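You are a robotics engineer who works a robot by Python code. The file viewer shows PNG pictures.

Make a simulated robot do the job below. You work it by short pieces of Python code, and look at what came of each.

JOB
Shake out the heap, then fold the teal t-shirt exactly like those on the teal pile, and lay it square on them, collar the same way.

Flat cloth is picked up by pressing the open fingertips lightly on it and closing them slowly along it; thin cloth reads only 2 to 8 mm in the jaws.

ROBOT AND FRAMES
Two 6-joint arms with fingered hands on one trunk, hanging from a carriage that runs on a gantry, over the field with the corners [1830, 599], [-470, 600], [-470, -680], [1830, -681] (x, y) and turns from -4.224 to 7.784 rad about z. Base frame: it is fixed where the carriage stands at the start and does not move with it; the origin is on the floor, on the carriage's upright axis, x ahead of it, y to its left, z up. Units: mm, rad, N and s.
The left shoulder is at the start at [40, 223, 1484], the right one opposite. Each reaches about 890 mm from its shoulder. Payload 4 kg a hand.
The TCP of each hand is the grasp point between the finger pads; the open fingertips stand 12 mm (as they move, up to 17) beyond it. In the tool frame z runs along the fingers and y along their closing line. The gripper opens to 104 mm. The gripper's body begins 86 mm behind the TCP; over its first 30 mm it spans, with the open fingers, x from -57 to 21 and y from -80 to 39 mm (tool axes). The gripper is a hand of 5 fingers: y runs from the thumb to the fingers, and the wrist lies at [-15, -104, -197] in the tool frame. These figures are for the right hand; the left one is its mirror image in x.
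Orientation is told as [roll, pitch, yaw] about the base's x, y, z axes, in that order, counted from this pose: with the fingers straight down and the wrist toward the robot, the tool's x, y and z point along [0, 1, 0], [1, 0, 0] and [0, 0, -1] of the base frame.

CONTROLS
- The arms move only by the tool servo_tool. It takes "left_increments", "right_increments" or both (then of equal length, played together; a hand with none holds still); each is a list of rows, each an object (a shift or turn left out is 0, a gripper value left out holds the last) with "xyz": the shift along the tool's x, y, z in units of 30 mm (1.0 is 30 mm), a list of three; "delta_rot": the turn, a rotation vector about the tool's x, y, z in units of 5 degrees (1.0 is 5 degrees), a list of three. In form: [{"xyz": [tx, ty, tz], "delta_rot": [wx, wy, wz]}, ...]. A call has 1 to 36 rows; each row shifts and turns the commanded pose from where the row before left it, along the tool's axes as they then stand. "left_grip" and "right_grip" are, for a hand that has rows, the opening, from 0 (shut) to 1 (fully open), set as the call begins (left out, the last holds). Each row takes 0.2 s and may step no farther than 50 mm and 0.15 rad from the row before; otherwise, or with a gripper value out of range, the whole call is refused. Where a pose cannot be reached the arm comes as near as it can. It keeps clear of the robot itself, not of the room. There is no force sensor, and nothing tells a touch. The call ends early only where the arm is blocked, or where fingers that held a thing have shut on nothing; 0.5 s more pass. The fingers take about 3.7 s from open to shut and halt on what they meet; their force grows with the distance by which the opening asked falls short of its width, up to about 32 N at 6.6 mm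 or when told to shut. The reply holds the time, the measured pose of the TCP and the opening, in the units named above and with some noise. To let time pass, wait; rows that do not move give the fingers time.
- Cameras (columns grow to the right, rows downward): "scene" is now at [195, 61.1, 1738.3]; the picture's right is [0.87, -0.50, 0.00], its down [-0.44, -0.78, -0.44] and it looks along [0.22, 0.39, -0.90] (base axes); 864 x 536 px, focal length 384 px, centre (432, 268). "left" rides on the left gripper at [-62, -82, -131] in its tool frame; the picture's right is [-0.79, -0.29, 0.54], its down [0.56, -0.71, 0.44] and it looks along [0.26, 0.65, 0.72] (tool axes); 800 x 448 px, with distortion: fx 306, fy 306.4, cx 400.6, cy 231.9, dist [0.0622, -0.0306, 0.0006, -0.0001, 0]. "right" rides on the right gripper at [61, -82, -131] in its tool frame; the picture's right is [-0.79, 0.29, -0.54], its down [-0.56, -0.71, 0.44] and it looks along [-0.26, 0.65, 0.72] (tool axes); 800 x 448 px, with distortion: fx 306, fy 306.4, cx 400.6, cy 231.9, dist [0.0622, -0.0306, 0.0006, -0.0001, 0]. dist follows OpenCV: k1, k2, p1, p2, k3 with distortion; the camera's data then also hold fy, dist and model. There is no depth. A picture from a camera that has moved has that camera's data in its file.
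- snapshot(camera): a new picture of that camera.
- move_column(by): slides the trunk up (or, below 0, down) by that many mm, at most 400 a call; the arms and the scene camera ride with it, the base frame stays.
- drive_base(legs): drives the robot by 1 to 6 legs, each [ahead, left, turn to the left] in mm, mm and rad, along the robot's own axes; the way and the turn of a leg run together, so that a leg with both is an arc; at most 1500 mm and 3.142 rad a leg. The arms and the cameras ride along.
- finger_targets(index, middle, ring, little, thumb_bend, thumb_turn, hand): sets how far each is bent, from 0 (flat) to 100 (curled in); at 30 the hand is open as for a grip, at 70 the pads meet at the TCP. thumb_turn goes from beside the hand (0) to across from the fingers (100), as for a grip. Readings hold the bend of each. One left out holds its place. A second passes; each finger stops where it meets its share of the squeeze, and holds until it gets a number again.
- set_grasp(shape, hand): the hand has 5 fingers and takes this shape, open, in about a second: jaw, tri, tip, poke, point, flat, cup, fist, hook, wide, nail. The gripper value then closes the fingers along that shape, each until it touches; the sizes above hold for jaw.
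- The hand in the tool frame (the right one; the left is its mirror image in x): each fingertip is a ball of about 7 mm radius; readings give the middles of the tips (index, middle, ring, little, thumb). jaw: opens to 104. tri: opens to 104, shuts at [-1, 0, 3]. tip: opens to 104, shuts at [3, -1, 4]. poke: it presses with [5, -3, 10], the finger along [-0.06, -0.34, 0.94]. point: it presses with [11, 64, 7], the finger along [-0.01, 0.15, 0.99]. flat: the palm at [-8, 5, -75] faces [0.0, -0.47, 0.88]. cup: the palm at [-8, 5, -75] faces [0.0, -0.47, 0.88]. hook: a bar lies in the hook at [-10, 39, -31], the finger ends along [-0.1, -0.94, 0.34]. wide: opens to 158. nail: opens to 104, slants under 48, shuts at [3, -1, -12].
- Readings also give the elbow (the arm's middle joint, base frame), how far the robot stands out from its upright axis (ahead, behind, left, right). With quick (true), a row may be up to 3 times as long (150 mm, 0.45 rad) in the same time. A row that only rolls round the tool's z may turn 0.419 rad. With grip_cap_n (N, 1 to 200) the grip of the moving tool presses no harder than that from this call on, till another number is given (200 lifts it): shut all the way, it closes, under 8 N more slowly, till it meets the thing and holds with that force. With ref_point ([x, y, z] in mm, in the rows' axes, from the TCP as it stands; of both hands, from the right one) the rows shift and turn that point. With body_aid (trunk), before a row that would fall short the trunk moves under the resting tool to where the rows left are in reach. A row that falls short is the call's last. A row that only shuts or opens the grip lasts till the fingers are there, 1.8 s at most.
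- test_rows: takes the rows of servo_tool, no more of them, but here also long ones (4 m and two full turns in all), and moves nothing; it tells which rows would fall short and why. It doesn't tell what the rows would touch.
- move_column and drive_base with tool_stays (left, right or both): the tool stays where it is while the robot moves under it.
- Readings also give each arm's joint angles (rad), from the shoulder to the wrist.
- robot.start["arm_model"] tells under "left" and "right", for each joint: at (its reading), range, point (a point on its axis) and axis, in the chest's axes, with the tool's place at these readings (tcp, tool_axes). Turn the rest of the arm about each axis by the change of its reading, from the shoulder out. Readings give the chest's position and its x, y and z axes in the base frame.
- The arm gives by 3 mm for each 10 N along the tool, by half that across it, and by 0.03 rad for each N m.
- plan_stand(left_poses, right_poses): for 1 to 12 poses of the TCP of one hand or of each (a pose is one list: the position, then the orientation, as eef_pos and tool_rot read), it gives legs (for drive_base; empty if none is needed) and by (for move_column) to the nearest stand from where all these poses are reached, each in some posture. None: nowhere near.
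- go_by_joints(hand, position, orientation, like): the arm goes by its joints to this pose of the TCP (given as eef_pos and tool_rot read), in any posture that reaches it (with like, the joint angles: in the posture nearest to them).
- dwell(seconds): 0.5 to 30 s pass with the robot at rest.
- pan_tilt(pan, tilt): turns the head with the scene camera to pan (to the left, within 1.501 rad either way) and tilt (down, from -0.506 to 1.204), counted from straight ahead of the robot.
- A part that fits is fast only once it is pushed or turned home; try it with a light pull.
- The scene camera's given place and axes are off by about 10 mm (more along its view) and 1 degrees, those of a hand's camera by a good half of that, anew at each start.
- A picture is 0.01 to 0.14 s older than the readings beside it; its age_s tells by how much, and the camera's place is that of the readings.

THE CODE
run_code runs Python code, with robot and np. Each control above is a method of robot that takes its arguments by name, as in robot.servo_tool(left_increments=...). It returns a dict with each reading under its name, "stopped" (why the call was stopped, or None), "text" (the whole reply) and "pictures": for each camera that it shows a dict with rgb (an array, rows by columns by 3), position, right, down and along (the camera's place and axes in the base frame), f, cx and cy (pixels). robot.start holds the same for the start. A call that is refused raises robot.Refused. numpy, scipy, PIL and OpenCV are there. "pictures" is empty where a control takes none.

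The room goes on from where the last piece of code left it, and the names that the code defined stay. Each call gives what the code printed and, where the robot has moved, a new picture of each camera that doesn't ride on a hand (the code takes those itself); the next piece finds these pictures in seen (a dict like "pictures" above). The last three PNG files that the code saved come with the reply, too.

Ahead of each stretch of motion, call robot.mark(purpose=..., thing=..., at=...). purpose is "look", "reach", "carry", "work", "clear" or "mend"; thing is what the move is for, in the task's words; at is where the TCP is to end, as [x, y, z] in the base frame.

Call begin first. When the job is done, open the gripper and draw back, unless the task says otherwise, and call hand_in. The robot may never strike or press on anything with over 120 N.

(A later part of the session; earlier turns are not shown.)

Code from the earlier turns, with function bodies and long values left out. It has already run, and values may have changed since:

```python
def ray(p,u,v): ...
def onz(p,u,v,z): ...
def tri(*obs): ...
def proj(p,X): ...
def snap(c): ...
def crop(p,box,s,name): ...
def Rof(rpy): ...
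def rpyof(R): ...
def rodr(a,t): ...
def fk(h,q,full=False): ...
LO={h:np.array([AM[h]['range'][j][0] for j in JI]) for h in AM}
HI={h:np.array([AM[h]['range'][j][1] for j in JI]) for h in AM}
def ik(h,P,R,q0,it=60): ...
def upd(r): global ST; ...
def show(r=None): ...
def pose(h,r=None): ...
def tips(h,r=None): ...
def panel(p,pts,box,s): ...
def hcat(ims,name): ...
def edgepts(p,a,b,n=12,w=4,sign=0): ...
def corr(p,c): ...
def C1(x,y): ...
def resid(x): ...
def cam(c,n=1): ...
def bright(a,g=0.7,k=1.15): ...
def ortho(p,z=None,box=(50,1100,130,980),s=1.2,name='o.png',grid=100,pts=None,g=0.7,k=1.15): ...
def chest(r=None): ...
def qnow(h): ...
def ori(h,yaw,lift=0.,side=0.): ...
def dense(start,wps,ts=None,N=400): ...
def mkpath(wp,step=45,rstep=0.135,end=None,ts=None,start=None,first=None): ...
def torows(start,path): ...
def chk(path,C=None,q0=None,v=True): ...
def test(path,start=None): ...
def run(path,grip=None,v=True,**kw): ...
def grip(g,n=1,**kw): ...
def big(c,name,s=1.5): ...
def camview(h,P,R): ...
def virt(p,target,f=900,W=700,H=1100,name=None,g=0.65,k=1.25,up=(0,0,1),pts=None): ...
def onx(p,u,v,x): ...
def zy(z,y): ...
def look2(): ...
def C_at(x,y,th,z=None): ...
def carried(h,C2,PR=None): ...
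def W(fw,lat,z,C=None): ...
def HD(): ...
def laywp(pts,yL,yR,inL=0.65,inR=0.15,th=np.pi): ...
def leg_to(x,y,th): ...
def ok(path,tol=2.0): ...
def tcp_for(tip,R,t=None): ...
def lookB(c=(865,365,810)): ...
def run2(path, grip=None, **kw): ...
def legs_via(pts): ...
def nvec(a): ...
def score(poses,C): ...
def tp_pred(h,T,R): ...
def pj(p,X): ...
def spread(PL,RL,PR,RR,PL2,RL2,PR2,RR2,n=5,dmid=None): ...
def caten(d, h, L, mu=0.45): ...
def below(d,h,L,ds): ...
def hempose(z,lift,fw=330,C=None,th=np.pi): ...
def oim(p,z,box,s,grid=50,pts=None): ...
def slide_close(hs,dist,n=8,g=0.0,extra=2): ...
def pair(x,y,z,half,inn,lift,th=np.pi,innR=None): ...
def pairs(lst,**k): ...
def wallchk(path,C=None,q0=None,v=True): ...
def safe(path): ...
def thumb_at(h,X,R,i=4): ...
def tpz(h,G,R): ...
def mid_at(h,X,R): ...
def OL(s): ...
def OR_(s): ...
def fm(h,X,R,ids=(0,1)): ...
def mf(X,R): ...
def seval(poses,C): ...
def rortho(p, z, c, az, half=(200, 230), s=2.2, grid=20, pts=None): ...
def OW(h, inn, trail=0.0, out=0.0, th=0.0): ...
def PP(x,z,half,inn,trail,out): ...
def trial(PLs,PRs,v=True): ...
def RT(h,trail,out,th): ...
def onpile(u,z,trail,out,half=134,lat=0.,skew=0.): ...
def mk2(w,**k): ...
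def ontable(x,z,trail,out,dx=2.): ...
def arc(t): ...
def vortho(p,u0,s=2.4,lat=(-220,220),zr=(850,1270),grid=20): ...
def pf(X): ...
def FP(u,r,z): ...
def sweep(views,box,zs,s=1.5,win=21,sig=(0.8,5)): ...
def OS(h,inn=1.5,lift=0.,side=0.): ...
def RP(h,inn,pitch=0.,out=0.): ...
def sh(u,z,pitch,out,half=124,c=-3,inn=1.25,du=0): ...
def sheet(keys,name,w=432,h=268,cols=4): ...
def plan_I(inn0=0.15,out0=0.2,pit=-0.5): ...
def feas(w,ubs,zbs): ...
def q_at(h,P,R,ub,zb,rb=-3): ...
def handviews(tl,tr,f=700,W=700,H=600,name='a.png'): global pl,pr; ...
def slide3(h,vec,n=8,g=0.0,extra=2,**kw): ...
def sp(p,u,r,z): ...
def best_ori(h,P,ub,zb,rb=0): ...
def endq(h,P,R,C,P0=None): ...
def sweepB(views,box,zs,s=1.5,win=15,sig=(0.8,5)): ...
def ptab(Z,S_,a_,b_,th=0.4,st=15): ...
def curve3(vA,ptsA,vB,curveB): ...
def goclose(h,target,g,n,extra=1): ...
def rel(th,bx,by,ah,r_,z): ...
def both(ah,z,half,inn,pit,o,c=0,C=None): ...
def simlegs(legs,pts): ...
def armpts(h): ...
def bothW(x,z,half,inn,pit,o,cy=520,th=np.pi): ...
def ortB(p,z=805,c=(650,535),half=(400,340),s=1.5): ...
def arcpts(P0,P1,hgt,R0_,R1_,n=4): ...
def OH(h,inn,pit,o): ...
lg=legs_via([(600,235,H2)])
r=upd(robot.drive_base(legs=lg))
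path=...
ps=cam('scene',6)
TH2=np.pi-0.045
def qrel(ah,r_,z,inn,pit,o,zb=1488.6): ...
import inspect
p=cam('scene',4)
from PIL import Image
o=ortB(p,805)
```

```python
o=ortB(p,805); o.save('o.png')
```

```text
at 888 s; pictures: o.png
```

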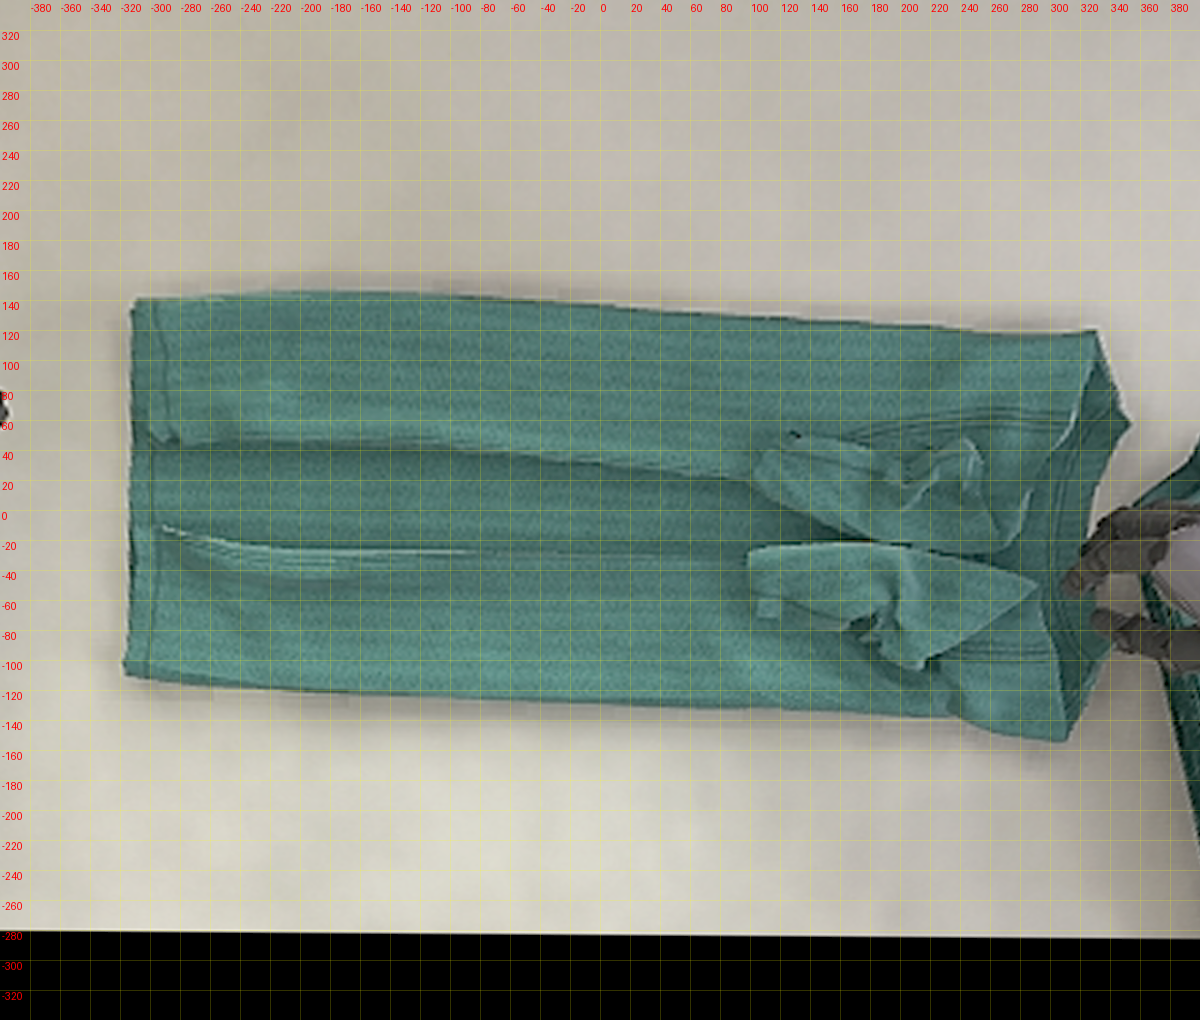

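```python
for prm in [(470,950,125,0.6,0,0.2),(480,940,120,0.6,0,0.2),(500,930,110,0.6,0,0.2)]:
    try:
        pa=mk2([both(*prm)]); safe(pa); print(prm,'ok',len(pa['left']))
    except Exception as e: print(prm,e)
print(TH2, HD())
def qh(h,P,R,C):
    m,ey,wy,qs=seval({h:[(P,R)]},C); return round(m,2),round(ey),round(wy),np.round(qs[h][0],2).tolist()
for bx in (900,925):
  C=C_at(bx,550-0.045*(bx-348),TH2)
  for inn,pit,o in [(0.5,-0.05,0.1),(0.6,-0.07,0.1),(0.6,-0.1,0.15),(0.7,-0.1,0.12)]:
    print(bx,inn,pit,o,qh('left',np.array([346,459,811.5]),OW('left',inn,pit,o,TH2),C),qh('right',np.array([350,641,811.5]),OW('right',inn,pit,o,TH2),C))
print(LO['right'].round(2),HI['right'].round(2))
```

```text
left 7 rows; worst 0.0 jump 0.13 margin 0.28 bad [] q [ 0.02 -0.12  1.69  0.44 -1.18 -0.63]
right 7 rows; worst 0.1 jump 0.22 margin 0.28 bad [] q [ 0.02 -0.12  1.69  0.45 -1.18 -0.63]
left elbow y max 307 wrist y max 621 tcp y max 698 q1 min -0.12
right elbow y max 306 wrist y max 620 tcp y max 698 q1 min -0.12
(470, 950, 125, 0.6, 0, 0.2) ok 7
left 8 rows; worst 0.0 jump 0.12 margin 0.27 bad [] q [ 0.05 -0.13  1.63  0.44 -1.14 -0.65]
right 8 rows; worst 0.2 jump 0.2 margin 0.27 bad [] q [ 0.05 -0.13  1.63  0.44 -1.14 -0.65]
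left elbow y max 317 wrist y max 631 tcp y max 708 q1 min -0.13
right elbow y max 316 wrist y max 630 tcp y max 708 q1 min -0.13
(480, 940, 120, 0.6, 0, 0.2) ok 8
left 8 rows; worst 0.0 jump 0.14 margin 0.26 bad [] q [ 0.12 -0.14  1.52  0.44 -1.1  -0.66]
right 8 rows; worst 0.2 jump 0.21 margin 0.26 bad [] q [ 0.12 -0.14  1.52  0.44 -1.1  -0.66]
left elbow y max 338 wrist y max 651 tcp y max 728 q1 min -0.14
right elbow y max 337 wrist y max 650 tcp y max 728 q1 min -0.14
(500, 930, 110, 0.6, 0, 0.2) ok 8
3.096592653589793 1.5675963377174962
900 0.5 -0.05 0.1 (-0.05, 371, 373, [0.49, -0.17, 0.6, 0.39, -0.57, -0.7]) (-0.05, 700, 719, [0.52, -0.17, 0.55, 0.41, -0.55, -0.71])
900 0.6 -0.07 0.1 (-0.03, 365, 366, [0.55, -0.15, 0.5, 0.51, -0.61, -0.87]) (-0.02, 712, 732, [0.6, -0.14, 0.41, 0.55, -0.57, -0.9])
900 0.6 -0.1 0.15 (-0.01, 356, 355, [0.65, -0.12, 0.33, 0.67, -0.58, -0.98]) (-0.03, 719, 739, [0.67, -0.12, 0.3, 0.68, -0.57, -0.99])
900 0.7 -0.1 0.12 (-0.04, 356, 354, [0.65, -0.12, 0.35, 0.66, -0.64, -1.05]) (-0.09, 719, 742, [0.64, -0.12, 0.38, 0.63, -0.65, -1.02])
925 0.5 -0.05 0.1 (-0.09, 368, 373, [0.64, -0.16, 0.34, 0.47, -0.46, -0.76]) (-0.15, 704, 721, [0.66, -0.16, 0.32, 0.45, -0.45, -0.74])
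925 0.6 -0.07 0.1 (-0.18, 361, 361, [0.64, -0.14, 0.36, 0.51, -0.55, -0.86]) (-0.22, 711, 732, [0.66, -0.14, 0.33, 0.51, -0.54, -0.86])
925 0.6 -0.1 0.15 (-0.21, 358, 356, [0.64, -0.13, 0.4, 0.56, -0.6, -0.86]) (-0.26, 715, 737, [0.66, -0.13, 0.36, 0.57, -0.58, -0.87])
925 0.7 -0.1 0.12 (-0.26, 355, 350, [0.65, -0.12, 0.39, 0.57, -0.65, -0.96]) (-0.3, 718, 744, [0.67, -0.12, 0.36, 0.57, -0.63, -0.96])
[-1.15 -0.4   0.03 -2.86 -2.01 -3.  ] [2.97 2.57 2.51 2.86 2.01 3.  ]
at 888 s; pictures: scene
```

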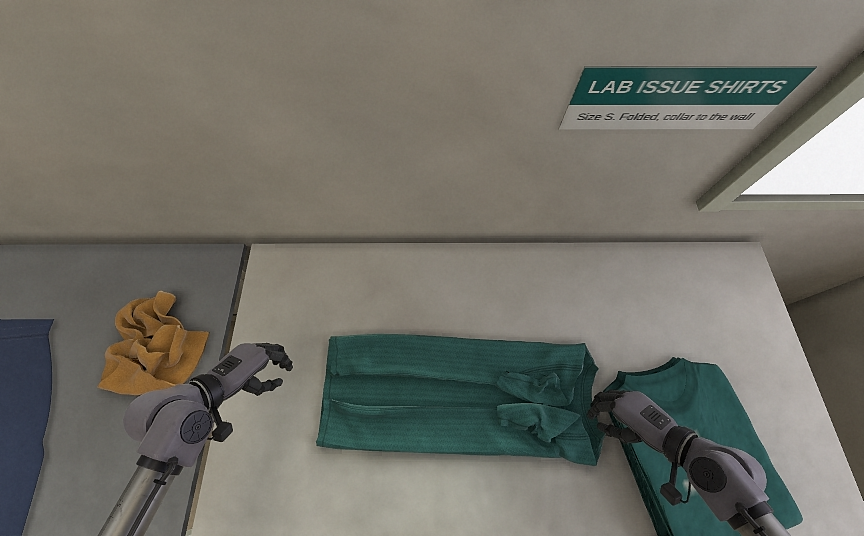

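```python
pa=mk2([both(470,950,125,0.6,0,0.2)]); safe(pa)
robot.mark(purpose="reach",thing="teal t-shirt (hem corners)",at=[348,641,812])
run2(pa,grip={'left':0.365,'right':0.365})
legs=legs_via([(860,525,TH2)]); print(legs)
lo,hi,e=simlegs(legs,armpts('left')+armpts('right')); print(lo,hi,e)
```

```text
left 7 rows; worst 0.0 jump 0.13 margin 0.28 bad [] q [ 0.02 -0.12  1.69  0.44 -1.18 -0.63]
right 7 rows; worst 0.1 jump 0.22 margin 0.28 bad [] q [ 0.02 -0.12  1.69  0.45 -1.18 -0.63]
left elbow y max 307 wrist y max 621 tcp y max 698 q1 min -0.12
right elbow y max 306 wrist y max 620 tcp y max 698 q1 min -0.12
left at [478.8 696.6 951.1] err [ 1.6 -1.9  1.1] 0.006 gap 39.1 t 890.1
right at [728.  698.2 949.6] err [ 0.8  0.5 -0.4] 0.007 gap 36.6 t 890.1
[[40.056757910727036, -433.4692714719194, 1.5289963158722966]]
[[ 428.  255. 1148.]
 [ 342.  309. 1130.]
 [ 367.  423.  951.]
 [ 788.  312. 1148.]
 [ 478.  628. 1128.]
 [ 395.  672.  950.]] [[ 775.  349. 1148.]
 [ 458.  614. 1130.]
 [ 473.  694.  951.]
 [ 867.  709. 1148.]
 [ 833.  794. 1128.]
 [ 722.  753.  950.]] (860, 525, 3.097)
at 890 s; pictures: scene
```

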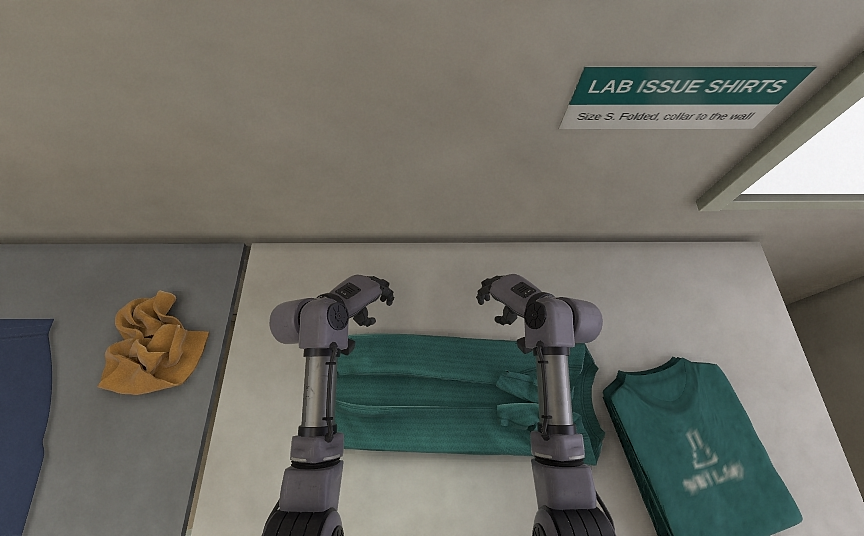

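```python
assert hi[4][1]<830
r=upd(robot.drive_base(legs=legs)); show(); print(r.get('stopped'))
p=cam('scene',4); ortB(p,805).save('o.png')
for h in ('left','right'):
    P,R=pose(h); print(h,[ (R.T@(t-P)).round(1).tolist() for t in tips(h)])
```

```text
time_s 894.2; left_eef_pos [386.0, 424.8, 951.6]; left_tool_rot [-0.162, -0.119, 2.491]; left_finger_gap 39.1; right_eef_pos [397.5, 674.0, 949.7]; right_tool_rot [0.169, -0.113, -2.611]; right_finger_gap 36.6; robot x, y, heading [860.8, 523.7, 3.088]; chest position [860.6, 523.0, 1488.6]; trunk travel left (down, up) [-662.0, 138.0]; 
None
left [[-7.5, 26.2, 4.0], [9.8, 25.8, 3.5], [27.2, 26.0, 0.4], [49.6, 27.4, -12.1], [0.1, -26.9, 3.1]]
right [[8.0, 25.6, 3.8], [-10.0, 25.8, 4.4], [-27.9, 25.5, 1.4], [-49.1, 27.2, -12.1], [-0.5, -25.9, 2.5]]
at 894 s; pictures: scene, o.png
```

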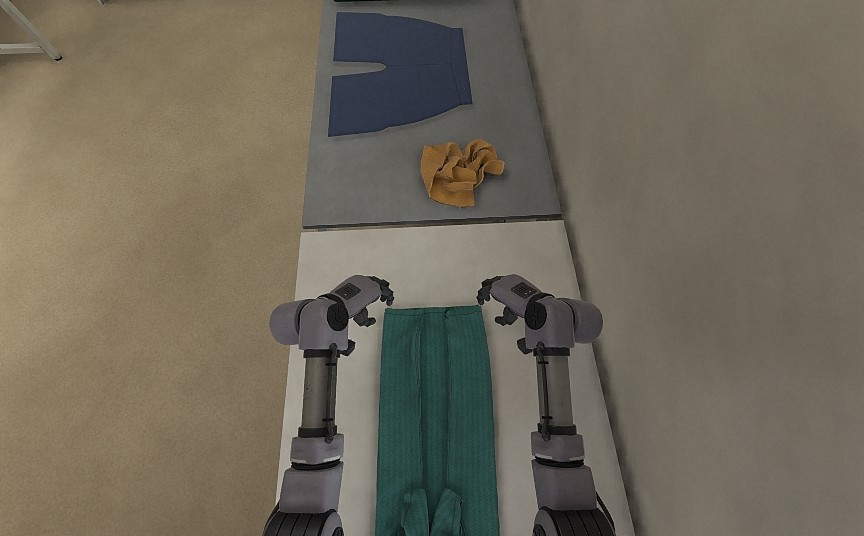

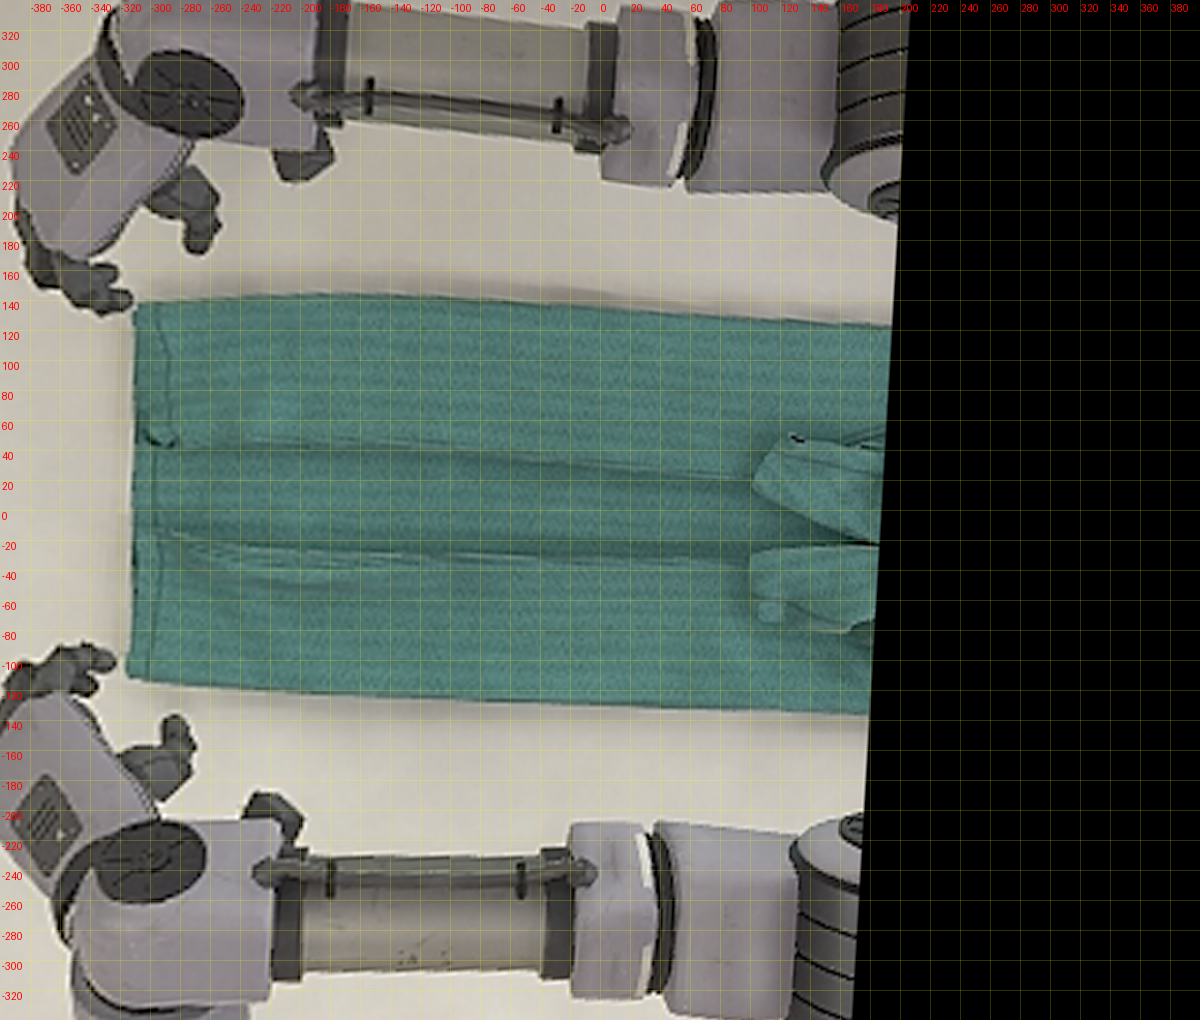

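```python
TL={h:np.array([pose(h)[1].T@(t-pose(h)[0]) for t in tips(h)]) for h in ('left','right')}
def tipw(h,P,R): return (np.array(P)+TL[h]@R.T).round(1)
C=chest()
for inn,pit,o in [(0.6,-0.06,0.1),(0.6,-0.04,0.06),(0.55,-0.04,0.07),(0.5,-0.04,0.08)]:
    for h,P in (('left',[343,459,811]),('right',[347,639,811])):
        R=OW(h,inn,pit,o,np.pi-0.02)
        print(inn,pit,o,h,tipw(h,P,R)[[0,1,2,4]].tolist(),qh(h,np.array(P,float),R,C)[3][1])
```

```text
0.6 -0.06 0.1 left [[326.2, 480.6, 808.1], [316.5, 466.3, 806.6], [306.2, 452.0, 807.6], [365.1, 443.7, 807.7]] -0.17
0.6 -0.06 0.1 right [[330.1, 618.0, 808.3], [320.2, 632.8, 805.6], [310.6, 648.2, 806.5], [368.6, 653.3, 808.3]] -0.16
0.6 -0.04 0.06 left [[326.2, 480.5, 807.6], [316.5, 466.2, 806.8], [306.1, 452.0, 808.7], [365.0, 443.5, 807.9]] -0.19
0.6 -0.04 0.06 right [[330.1, 618.1, 807.8], [320.1, 633.0, 805.9], [310.5, 648.3, 807.6], [368.5, 653.4, 808.4]] -0.18
0.55 -0.04 0.07 left [[325.1, 479.7, 807.7], [316.1, 464.9, 806.8], [306.5, 450.2, 808.5], [365.7, 444.6, 807.8]] -0.19
0.55 -0.04 0.07 right [[329.1, 618.9, 807.9], [319.9, 634.3, 805.9], [311.0, 650.1, 807.4], [369.2, 652.3, 808.4]] -0.19
0.5 -0.04 0.08 left [[324.1, 478.8, 807.8], [315.9, 463.6, 806.7], [307.0, 448.4, 808.3], [366.4, 445.8, 807.8]] -0.2
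0.5 -0.04 0.08 right [[328.1, 619.8, 808.0], [319.7, 635.6, 805.8], [311.6, 651.8, 807.2], [369.9, 651.2, 808.4]] -0.19
at 894 s; pictures: none, as the robot has not moved
```

```python
RL=OW('left',0.6,-0.07,0.1,np.pi-0.02); RR=OW('right',0.6,-0.07,0.1,np.pi-0.02)
pa=mkpath({'left':[(np.array([344,457,850.]),RL),(np.array([343,459,812.]),RL)],'right':[(np.array([349,641,850.]),RR),(np.array([348,639,812.]),RR)]},end=7); safe(pa)
robot.mark(purpose="reach",thing="teal t-shirt (hem corners)",at=[348,639,812])
run(pa)
for h in ('left','right'): print(h,np.round(tips(h),1).tolist())
ims=[virt(cam(h,3),pose(h)[0],f=700,W=700,H=600)['im'] for h in ('left','right')]
hcat(ims,'h.png')
```

```text
left 6 rows; worst 0.1 jump 0.22 margin 0.21 bad [] q [ 0.33 -0.17  0.86  0.38 -0.71 -0.74]
right 6 rows; worst 0.1 jump 0.23 margin 0.22 bad [] q [ 0.37 -0.16  0.8   0.43 -0.73 -0.83]
left elbow y max 373 wrist y max 367 tcp y max 459 q1 min -0.19
right elbow y max 700 wrist y max 758 tcp y max 658 q1 min -0.18
left at [342.4 459.1 814. ] err [-0.6  0.1  2. ] 0.004 gap 39.4 t 895.9
right at [345.9 640.  814.5] err [-2.1  1.   2.5] 0.004 gap 38.4 t 895.9
left [[325.7, 480.8, 810.9], [316.0, 466.5, 809.3], [305.6, 452.2, 810.3], [290.6, 433.8, 820.1], [365.7, 444.4, 811.0]]
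right [[329.1, 619.0, 811.6], [319.2, 633.7, 808.8], [309.5, 649.1, 809.6], [295.6, 667.1, 820.3], [368.3, 654.0, 811.5]]
at 896 s; pictures: scene, h.png
```

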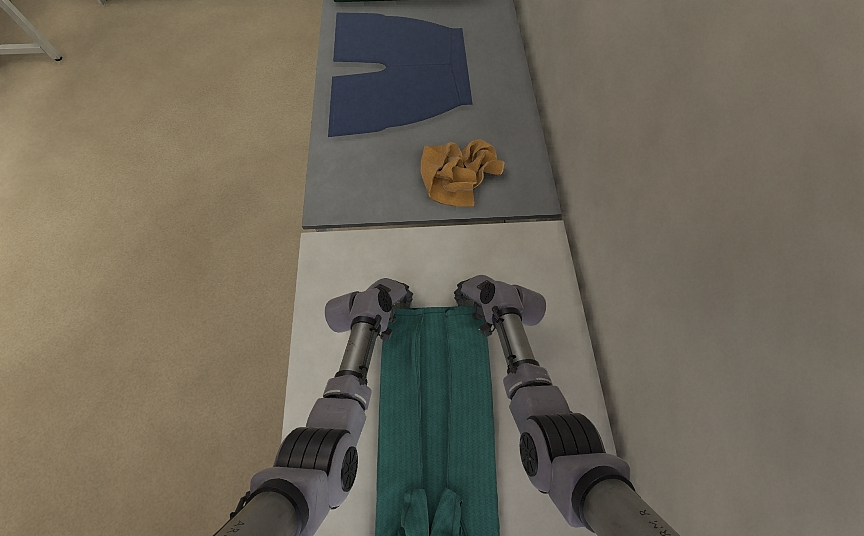

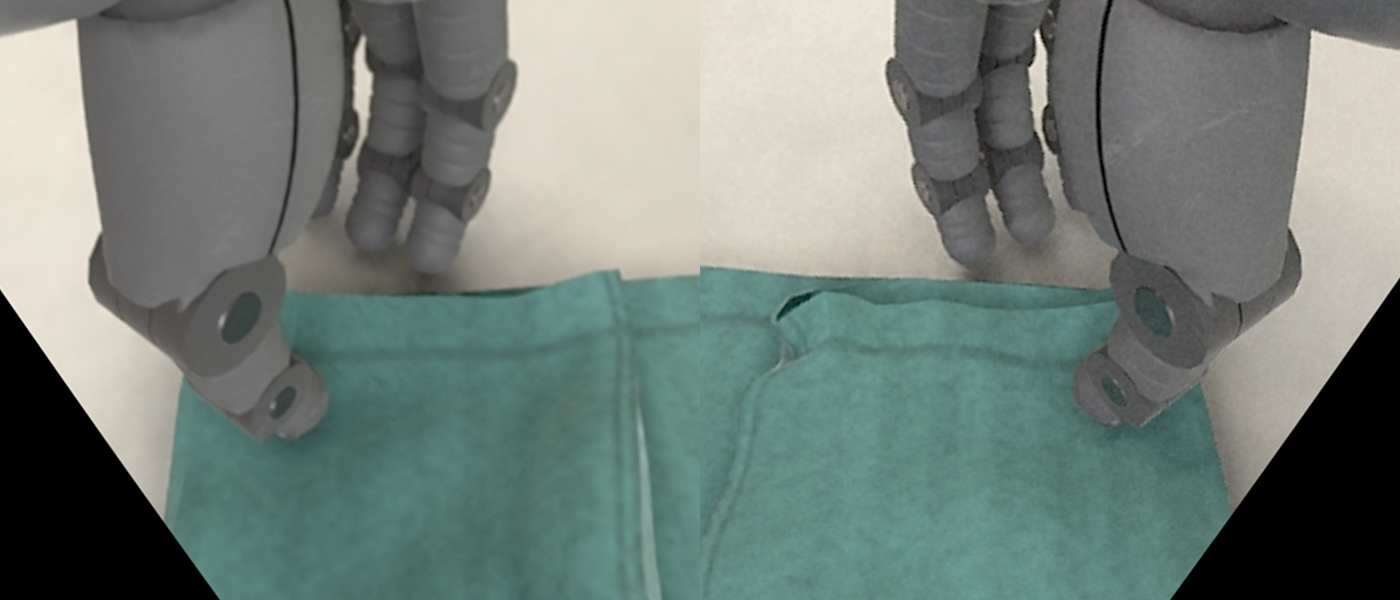

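```python
def slide2(hs,dist,dz=-1.5,n=8,g=0.0,extra=2):
    a={}
    for h in hs:
        d=dist[h] if isinstance(dist,dict) else dist
        z=dz[h] if isinstance(dz,dict) else dz
        P,R=pose(h); v=R[:,1].copy(); v[2]=0; v/=np.linalg.norm(v)
        row=(R.T@v*d/n/30); r0=row+R.T@np.array([0,0,z])/30
        a[h+'_increments']=[{'xyz':r0.tolist()}]+[{'xyz':row.tolist()}]*(n-1)+[{'xyz':[0,0,0]}]*extra; a[h+'_grip']=g
    r=upd(robot.servo_tool(**a))
    for h in hs: print(h,'gap',r[h+'_finger_gap'],'pos',r[h+'_eef_pos'],'bend',r[h+'_bend'],'t',r['time_s'],r.get('stopped'),np.round(tips(h)[[0,1,4]] if isinstance(tips(h),np.ndarray) else np.array(tips(h))[[0,1,4]],1).tolist())
robot.mark(purpose="work",thing="teal t-shirt (pinch hem corners)",at=[360,649,812])
slide2(('left','right'),-15,dz=-2.0)
ims=[virt(cam(h,3),pose(h)[0],f=700,W=700,H=600)['im'] for h in ('left','right')]
hcat(ims,'h.png')
```

```text
left gap 0.0 pos [352.4, 450.6, 813.8] bend [70.0, 71.0, 72.0, 72.0, 68.0, 100.0] t 898.3 None [[353.2, 458.2, 810.4], [346.7, 443.1, 808.5], [361.9, 445.7, 810.9]]
right gap 0.0 pos [357.6, 647.3, 813.8] bend [70.0, 71.0, 72.0, 72.0, 66.0, 100.0] t 898.3 None [[359.3, 640.4, 809.9], [349.8, 653.3, 808.3], [368.6, 652.8, 812.1]]
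at 898 s; pictures: scene, h.png
```

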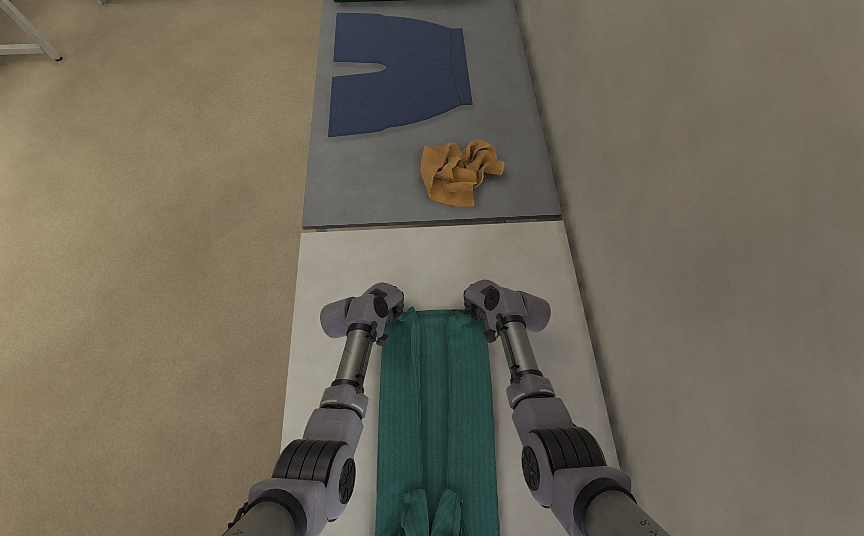

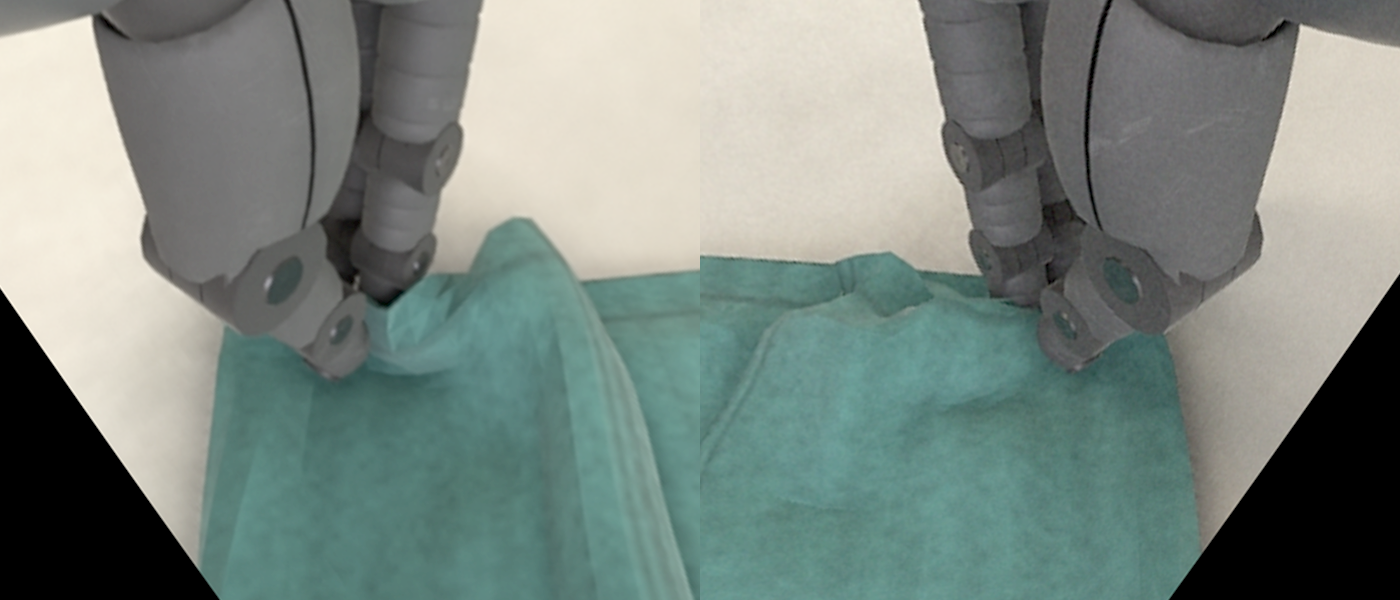

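```python
PL,_=pose('left'); PR,_=pose('right')
d=np.array([np.cos(TH2),np.sin(TH2),0])
pa=mkpath({'left':[(PL+d*8+[0,0,18],RL),(PL+d*26+[0,0,40],RL)],'right':[(PR+d*8+[0,0,18],RR),(PR+d*26+[0,0,40],RR)]},step=12); safe(pa)
robot.mark(purpose="work",thing="teal t-shirt (fold hem half over)",at=(PR+d*26+[0,0,40]).tolist())
run(pa)
ims=[virt(cam(h,3),pose(h)[0]+[0,0,-15],f=600,W=700,H=600)['im'] for h in ('left','right')]
hcat(ims,'h.png')
```

```text
left 5 rows; worst 0.2 jump 0.04 margin 0.23 bad [] q [ 0.3  -0.17  1.04  0.33 -0.86 -0.67]
right 5 rows; worst 0.1 jump 0.04 margin 0.24 bad [] q [ 0.35 -0.16  0.98  0.37 -0.88 -0.75]
left elbow y max 368 wrist y max 360 tcp y max 452 q1 min -0.17
right elbow y max 701 wrist y max 738 tcp y max 648 q1 min -0.16
left at [329.8 451.3 849.5] err [ 3.4 -0.5 -4.3] 0.006 gap 0.0 t 900.7
right at [333.2 648.9 850.7] err [ 1.6  0.4 -3.1] 0.001 gap 0.0 t 900.7
at 901 s; pictures: scene, h.png
```

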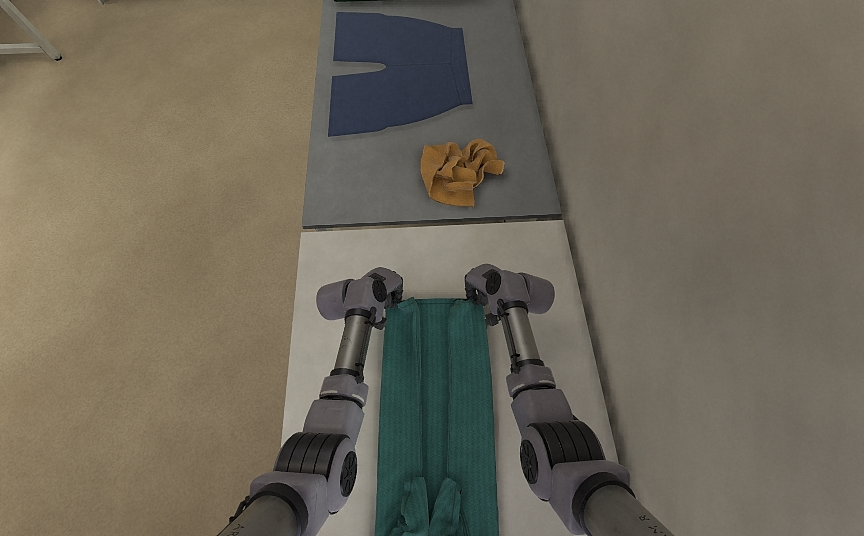

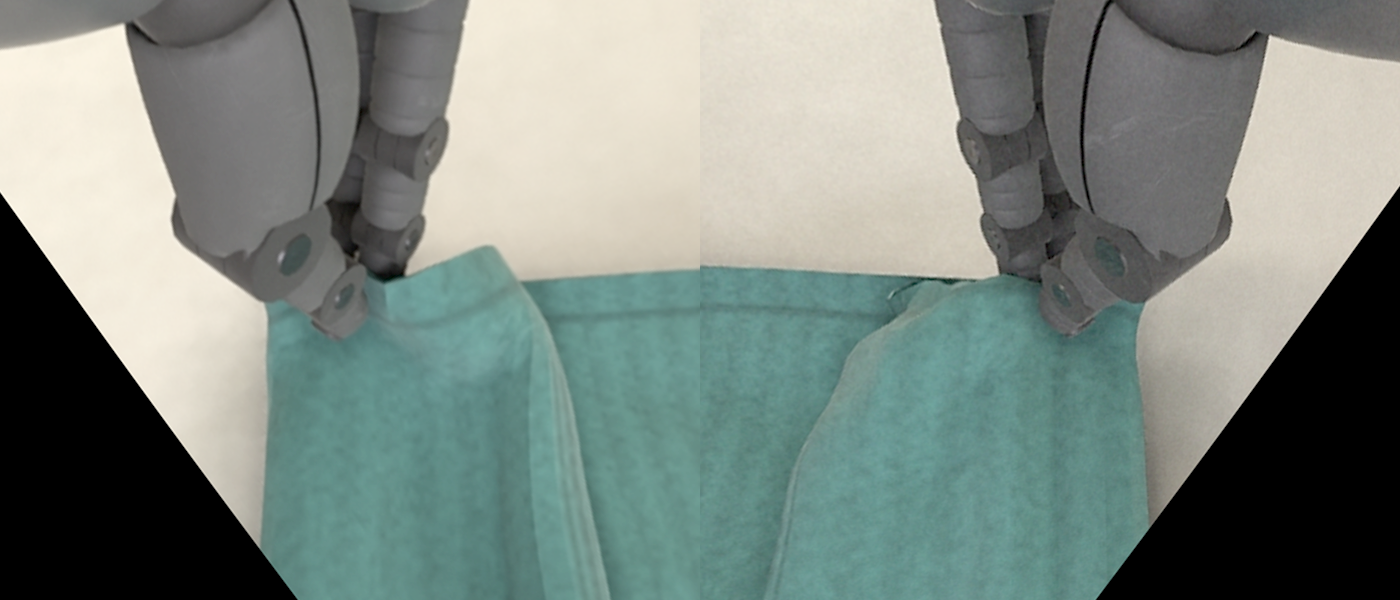

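```python
PL,_=pose('left'); PR,_=pose('right'); M0=(PL+PR)/2; print(M0, np.linalg.norm(PL-PR))
def ax(x): return 552-0.04*(x-338)
def hemw(x,z,inn,pit,o,half=99.5,dy=-2):
    c=np.array([x,ax(x)+dy,z]); rv=np.array([np.sin(TH2),-np.cos(TH2),0])
    return (c-half*rv,OW('left',inn,pit,o,TH2)),(c+half*rv,OW('right',inn,pit,o,TH2))
for w in ([hemw(390,930,0.6,-0.05,0.2),hemw(490,1010,0.65,0,0.35)],[hemw(390,930,0.6,-0.05,0.25),hemw(490,1010,0.7,0,0.4)],[hemw(400,935,0.6,-0.05,0.25),hemw(510,1020,0.7,0,0.45)],[hemw(400,935,0.6,-0.0,0.25),hemw(510,1020,0.8,0.1,0.4)]):
    try:
        pa=mk2(w,step=30,first=12); safe(pa); print('ok')
    except Exception as e: print(e)
for ah in (330,280,240):
    print(ah,[(inn,o,qrel(ah,99.5,835,inn,0,o)) for inn,o in [(0.6,0.2),(0.6,0.3),(0.7,0.2),(0.7,0.3),(0.7,0.4),(0.8,0.2),(0.8,0.3)]])
```

```text
[331.5 550.1 850.1] 197.63289199928232
left 9 rows; worst 0.0 jump 0.15 margin 0.22 bad [] q [-0.26 -0.16  2.12  0.57 -1.33 -0.61]
right 9 rows; worst 0.0 jump 0.16 margin 0.22 bad [] q [-0.24 -0.15  2.11  0.59 -1.34 -0.62]
left elbow y max 368 wrist y max 356 tcp y max 451 q1 min -0.18
right elbow y max 699 wrist y max 778 tcp y max 649 q1 min -0.18
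ok
left 9 rows; worst 0.0 jump 0.15 margin 0.23 bad [] q [-0.25 -0.09  2.1   0.69 -1.31 -0.63]
right 9 rows; worst 0.0 jump 0.16 margin 0.24 bad [] q [-0.24 -0.08  2.09  0.71 -1.32 -0.63]
left elbow y max 367 wrist y max 355 tcp y max 451 q1 min -0.17
right elbow y max 718 wrist y max 789 tcp y max 649 q1 min -0.16
ok
left 10 rows; worst 0.0 jump 0.15 margin 0.23 bad [] q [-0.32 -0.06  2.16  0.77 -1.29 -0.6 ]
right 10 rows; worst 0.0 jump 0.16 margin 0.24 bad [] q [-0.3  -0.04  2.15  0.79 -1.3  -0.6 ]
left elbow y max 367 wrist y max 356 tcp y max 451 q1 min -0.17
right elbow y max 731 wrist y max 796 tcp y max 649 q1 min -0.16
ok
left 10 rows; worst 0.0 jump 0.16 margin 0.23 bad [] q [-0.34 -0.06  2.18  0.8  -1.27 -0.79]
right 10 rows; worst 0.0 jump 0.16 margin 0.24 bad [] q [-0.32 -0.04  2.17  0.82 -1.27 -0.79]
left elbow y max 367 wrist y max 356 tcp y max 451 q1 min -0.17
right elbow y max 730 wrist y max 794 tcp y max 649 q1 min -0.16
ok
330 [(0.6, 0.2, '-0.17'), (0.6, 0.3, '-0.11'), (0.7, 0.2, '-0.15'), (0.7, 0.3, '-0.08'), (0.7, 0.4, '-0.02'), (0.8, 0.2, '-0.12'), (0.8, 0.3, '-0.06')]
280 [(0.6, 0.2, '-0.19'), (0.6, 0.3, '-0.11'), (0.7, 0.2, '-0.16'), (0.7, 0.3, '-0.09'), (0.7, 0.4, '-0.02'), (0.8, 0.2, '-0.13'), (0.8, 0.3, '-0.06')]
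240 [(0.6, 0.2, '-0.19'), (0.6, 0.3, '-0.12'), (0.7, 0.2, '-0.16'), (0.7, 0.3, '-0.09'), (0.7, 0.4, '-0.02'), (0.8, 0.2, '-0.14'), (0.8, 0.3, '-0.06')]
at 901 s; pictures: scene
```

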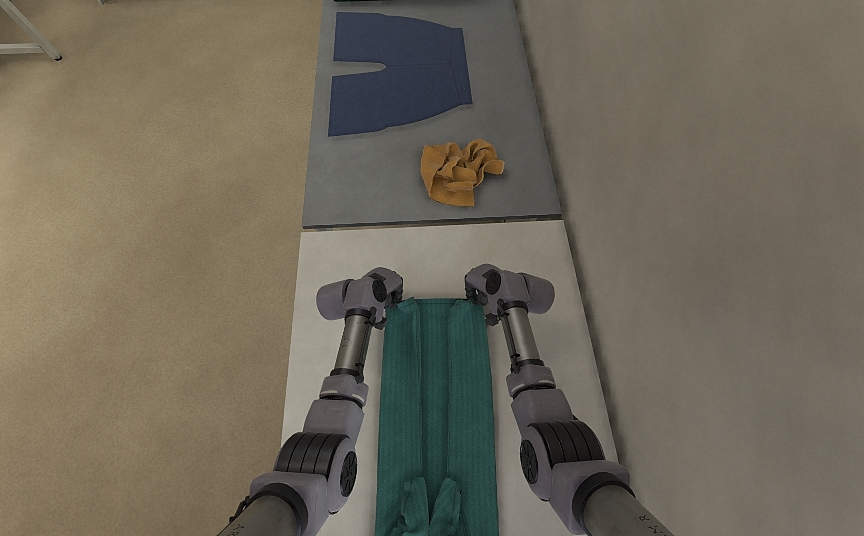

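```python
pa=mk2([hemw(390,930,0.6,-0.05,0.2),hemw(490,1018,0.65,0,0.35)],step=28,first=12); safe(pa)
robot.mark(purpose="work",thing="teal t-shirt (fold hem half over)",at=[810,630,1018])
ok_=run(pa)
cp=chest()[0]
legs=legs_via([(cp[0]+315,cp[1]-12.6,HD())]); print(legs)
lo,hi,e=simlegs(legs,armpts('left')+armpts('right')); print(hi[:,1],e)
p=cam('scene',2); Image.fromarray(p['rgb']).save('a.png')
if ok_ and hi[4][1]<830:
    r=upd(robot.drive_base(legs=legs)); show(); print(r.get('stopped'))
p=cam('scene',4); ortB(p,805,c=(750,535)).save('o.png')
ims=[virt(cam(h,3),pose(h)[0]+[-20,0,-70],f=420,W=700,H=700)['im'] for h in ('left','right')]
hcat(ims,'h.png')
```

```text
left 9 rows; worst 0.0 jump 0.15 margin 0.22 bad [] q [-0.25 -0.17  2.14  0.56 -1.35 -0.6 ]
right 9 rows; worst 0.0 jump 0.16 margin 0.22 bad [] q [-0.24 -0.15  2.13  0.58 -1.36 -0.6 ]
left elbow y max 368 wrist y max 356 tcp y max 451 q1 min -0.18
right elbow y max 698 wrist y max 778 tcp y max 649 q1 min -0.18
left at [ 486.4  444.3 1017.9] err [ 0.9 -0.2 -0.1] 0.002 gap 0.0 t 903.2
right at [ 494.7  643.7 1017.6] err [ 0.2  0.4 -0.4] 0.005 gap 0.0 t 903.2
[[-315.2203410637971, -4.460558218806031, 0.0]]
[356. 302. 444. 695. 779. 643.] (1176, 510, 3.087)
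time_s 906.0; left_eef_pos [806.1, 429.9, 1018.1]; left_tool_rot [-0.284, -0.211, 2.48]; left_finger_gap 0.0; right_eef_pos [814.2, 629.4, 1017.5]; right_tool_rot [0.288, -0.209, -2.562]; right_finger_gap 0.0; robot x, y, heading [1179.5, 508.6, 3.09]; chest position [1180.6, 510.5, 1488.6]; trunk travel left (down, up) [-662.0, 138.0]; 
None
at 907 s; pictures: scene, a.png, o.png, h.png
```

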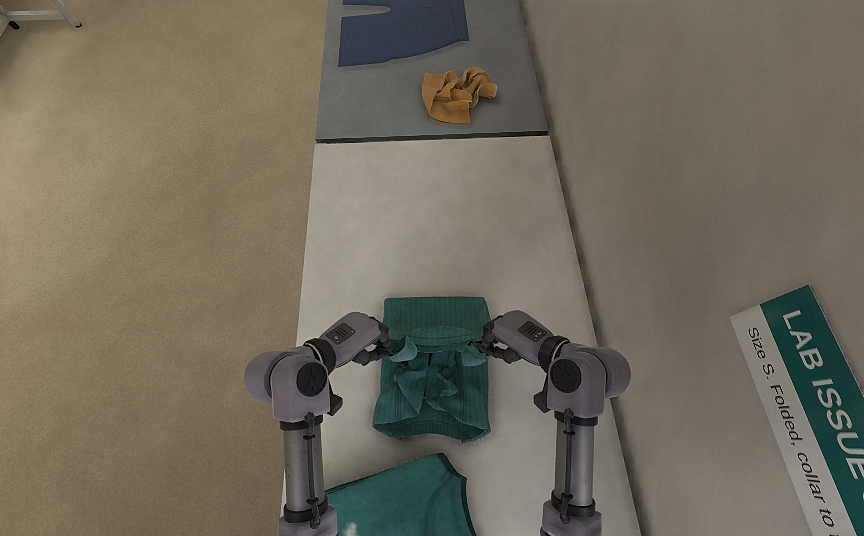

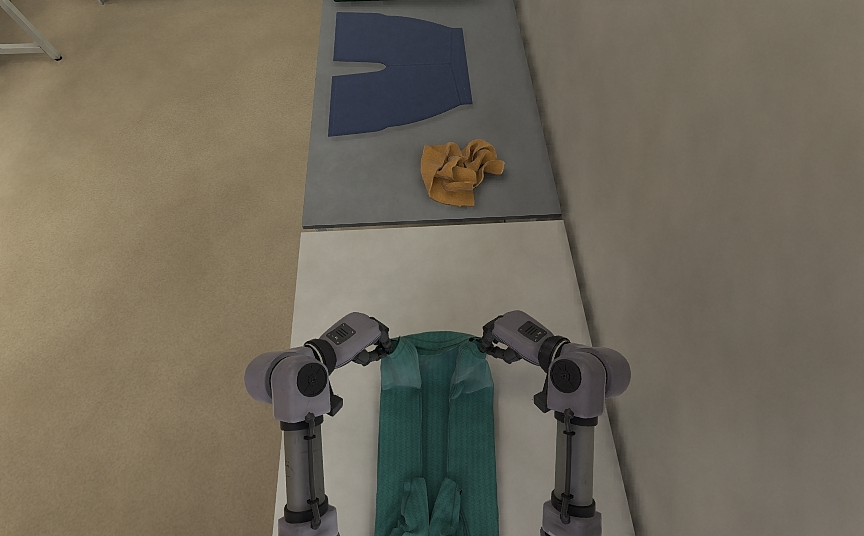

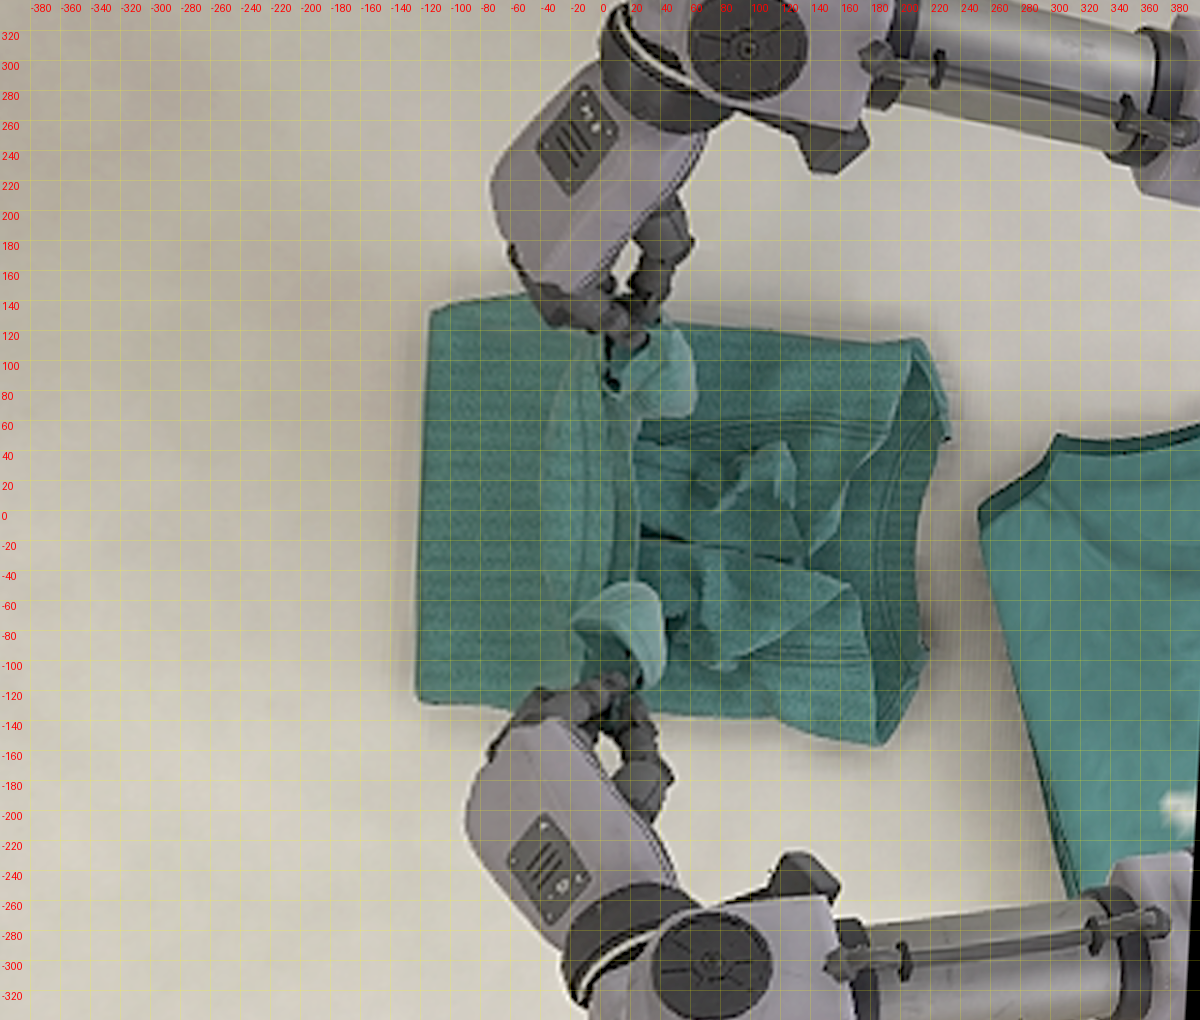

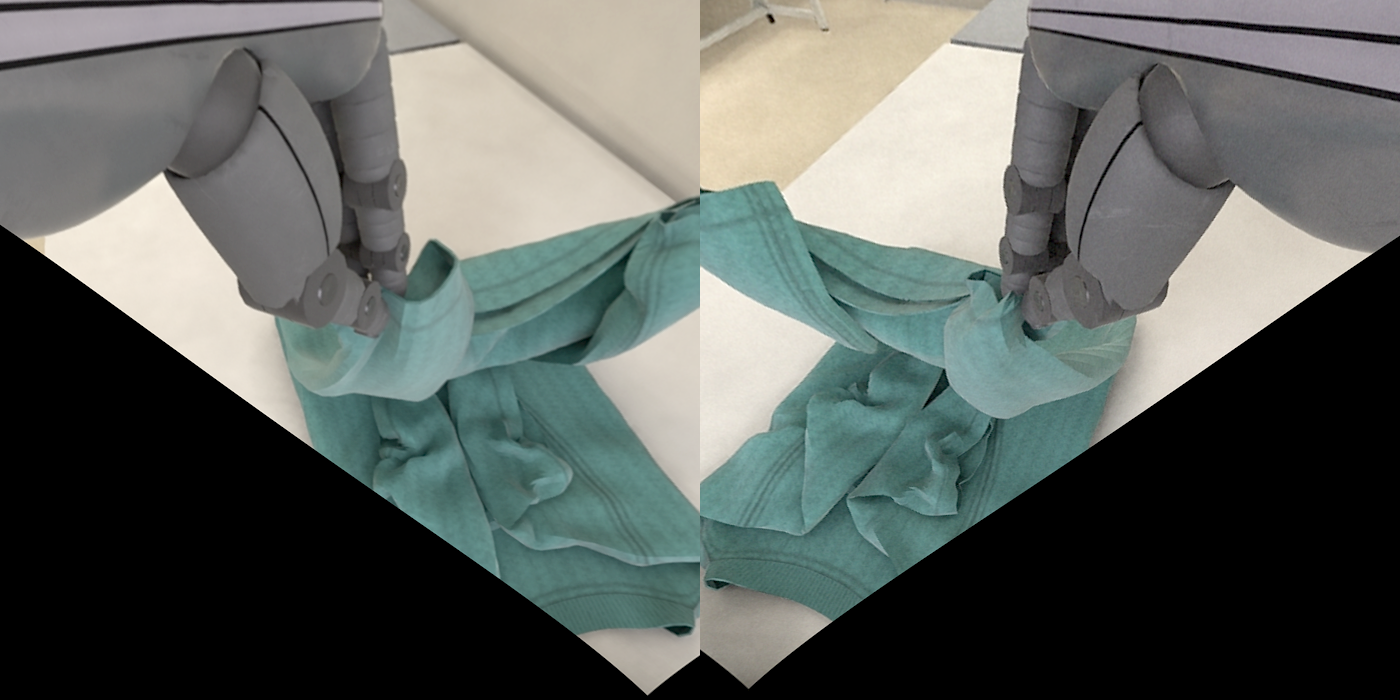

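```python
V=[cam('scene',6),cam('left',6),cam('right',6)]
ims=[rortho(v,820,(880,515),np.pi,half=(170,130),s=2.4) for v in V]
hcat(ims,'h.png')
```

```text
at 907 s; pictures: none, as the robot has not moved
```

```python
ims=[np.array(rortho(v,820,(880,515),np.pi,half=(170,130),s=2.0)) for v in V]
Image.fromarray(np.vstack([np.hstack([ims[1],ims[2]]),np.hstack([ims[0],ims[0]*0])])).save('h2.png')
ptab(*sweepB(V[1:],(780,1000,370,670),np.arange(798,860,1.5)),th=0.45,st=15)
```

```text
      780  790  800  810  820  830  840  850  860  870  880  890  900  910  920  930  940  950  960  970  980  990
 670    .  842  849    .    .    .    .    .    .    .    .    .    .    .    .    .    .    .    .    .    .    .
 660    .    .    .    .    .    .    .    .    .    .    .    .    .    .    .    .    .    .    .    .    .    .
 650  856    .  802    .    .    .    .    .    .    .    .    .    .    .    .    .    .    .    .    .    .    .
 640    .    .    .    .  816  854    .    .    .    .    .    .    .    .    .    .    .    .    .    .    .    .
 630    .    .    .    .    .    .  831    .    .    .    .    .    .    .    .    .    .    .    .    .    .    .
 620  820  806    .  822    .    .  801  822  843    .    .    .    .    .    .    .    .    .    .    .    .    .
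 610  848  806  822  822  820  836    .    .    .    .    .    .    .    .    .    .    .    .    .    .    .    .
 600    .  806  807  806  807  807  808    .    .    .    .    .    .    .    .    .    .    .    .    .    .    .
 590  804    .  819  813  813  832  844    .  856  798  838    .    .    .    .    .    .    .    .    .    .    .
 580    .    .  818  840  813  831  831  820  822  824    .    .  828    .    .    .    .    .    .    .    .    .
 570    .    .    .  836  816  816  818  820    .  824  825    .  830    .    .    .    .    .    .    .    .    .
 560    .    .    .  813  816  818  820  824  855  807  831  844  820    .    .    .    .    .    .    .    .    .
 550    .    .  798  826  825  824  822  819    .    .  848  820  820    .    .    .    .    .    .    .    .    .
 540    .  798  807  860  822  856  816    .  824  826    .    .    .  807    .    .    .    .    .    .    .    .
 530    .  814    .    .  820  855    .    .    .    .  858  856  858  807    .  831    .    .    .    .    .    .
 520  813  813    .    .  820  850    .  824  824  858  840    .  818  814  804    .    .    .    .    .    .    .
 510    .    .    .  860  800  820  820  820  820  822    .  825  820    .  819    .    .    .    .    .    .    .
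 500    .  824  825    .  826  824    .  820  820  822  824  824  824    .  820    .    .    .    .    .    .    .
 490  824  837  838  831  834  828  826  826  860  798    .    .  822    .    .    .    .    .    .    .    .    .
 480  820    .  826  830    .  826  826  826  842    .    .    .  830  828    .    .    .    .    .    .    .    .
 470  819  810  822  824  798  854  814  814  831    .    .  830  830  860    .    .    .    .    .    .    .    .
 460  816  816  820  840  843  844  831  832    .  830  830    .    .    .    .    .    .    .    .    .    .    .
 450  816  814  819    .  837  842    .  830  830  830    .    .    .    .    .    .    .    .    .    .    .    .
 440  813  856  856  856  834    .  828  830    .    .    .    .    .    .    .    .    .    .    .    .    .    .
 430  855  856    .    .    .  828  828    .    .    .    .    .    .    .    .    .    .    .    .    .    .    .
 420    .    .  802  804    .    .    .    .    .    .    .    .    .    .    .    .    .    .    .    .    .    .
 410    .    .  802  852    .    .    .    .    .    .    .    .    .    .    .    .    .    .    .    .    .    .
 400    .  838  858    .    .    .    .    .    .    .    .    .    .    .    .    .    .    .    .    .    .    .
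 390    .    .    .    .    .    .    .    .    .    .    .    .    .    .    .    .    .    .    .    .    .    .
 380    .    .    .    .    .    .    .    .    .    .    .    .    .    .    .    .    .    .    .    .    .    .
at 907 s; pictures: h2.png
```

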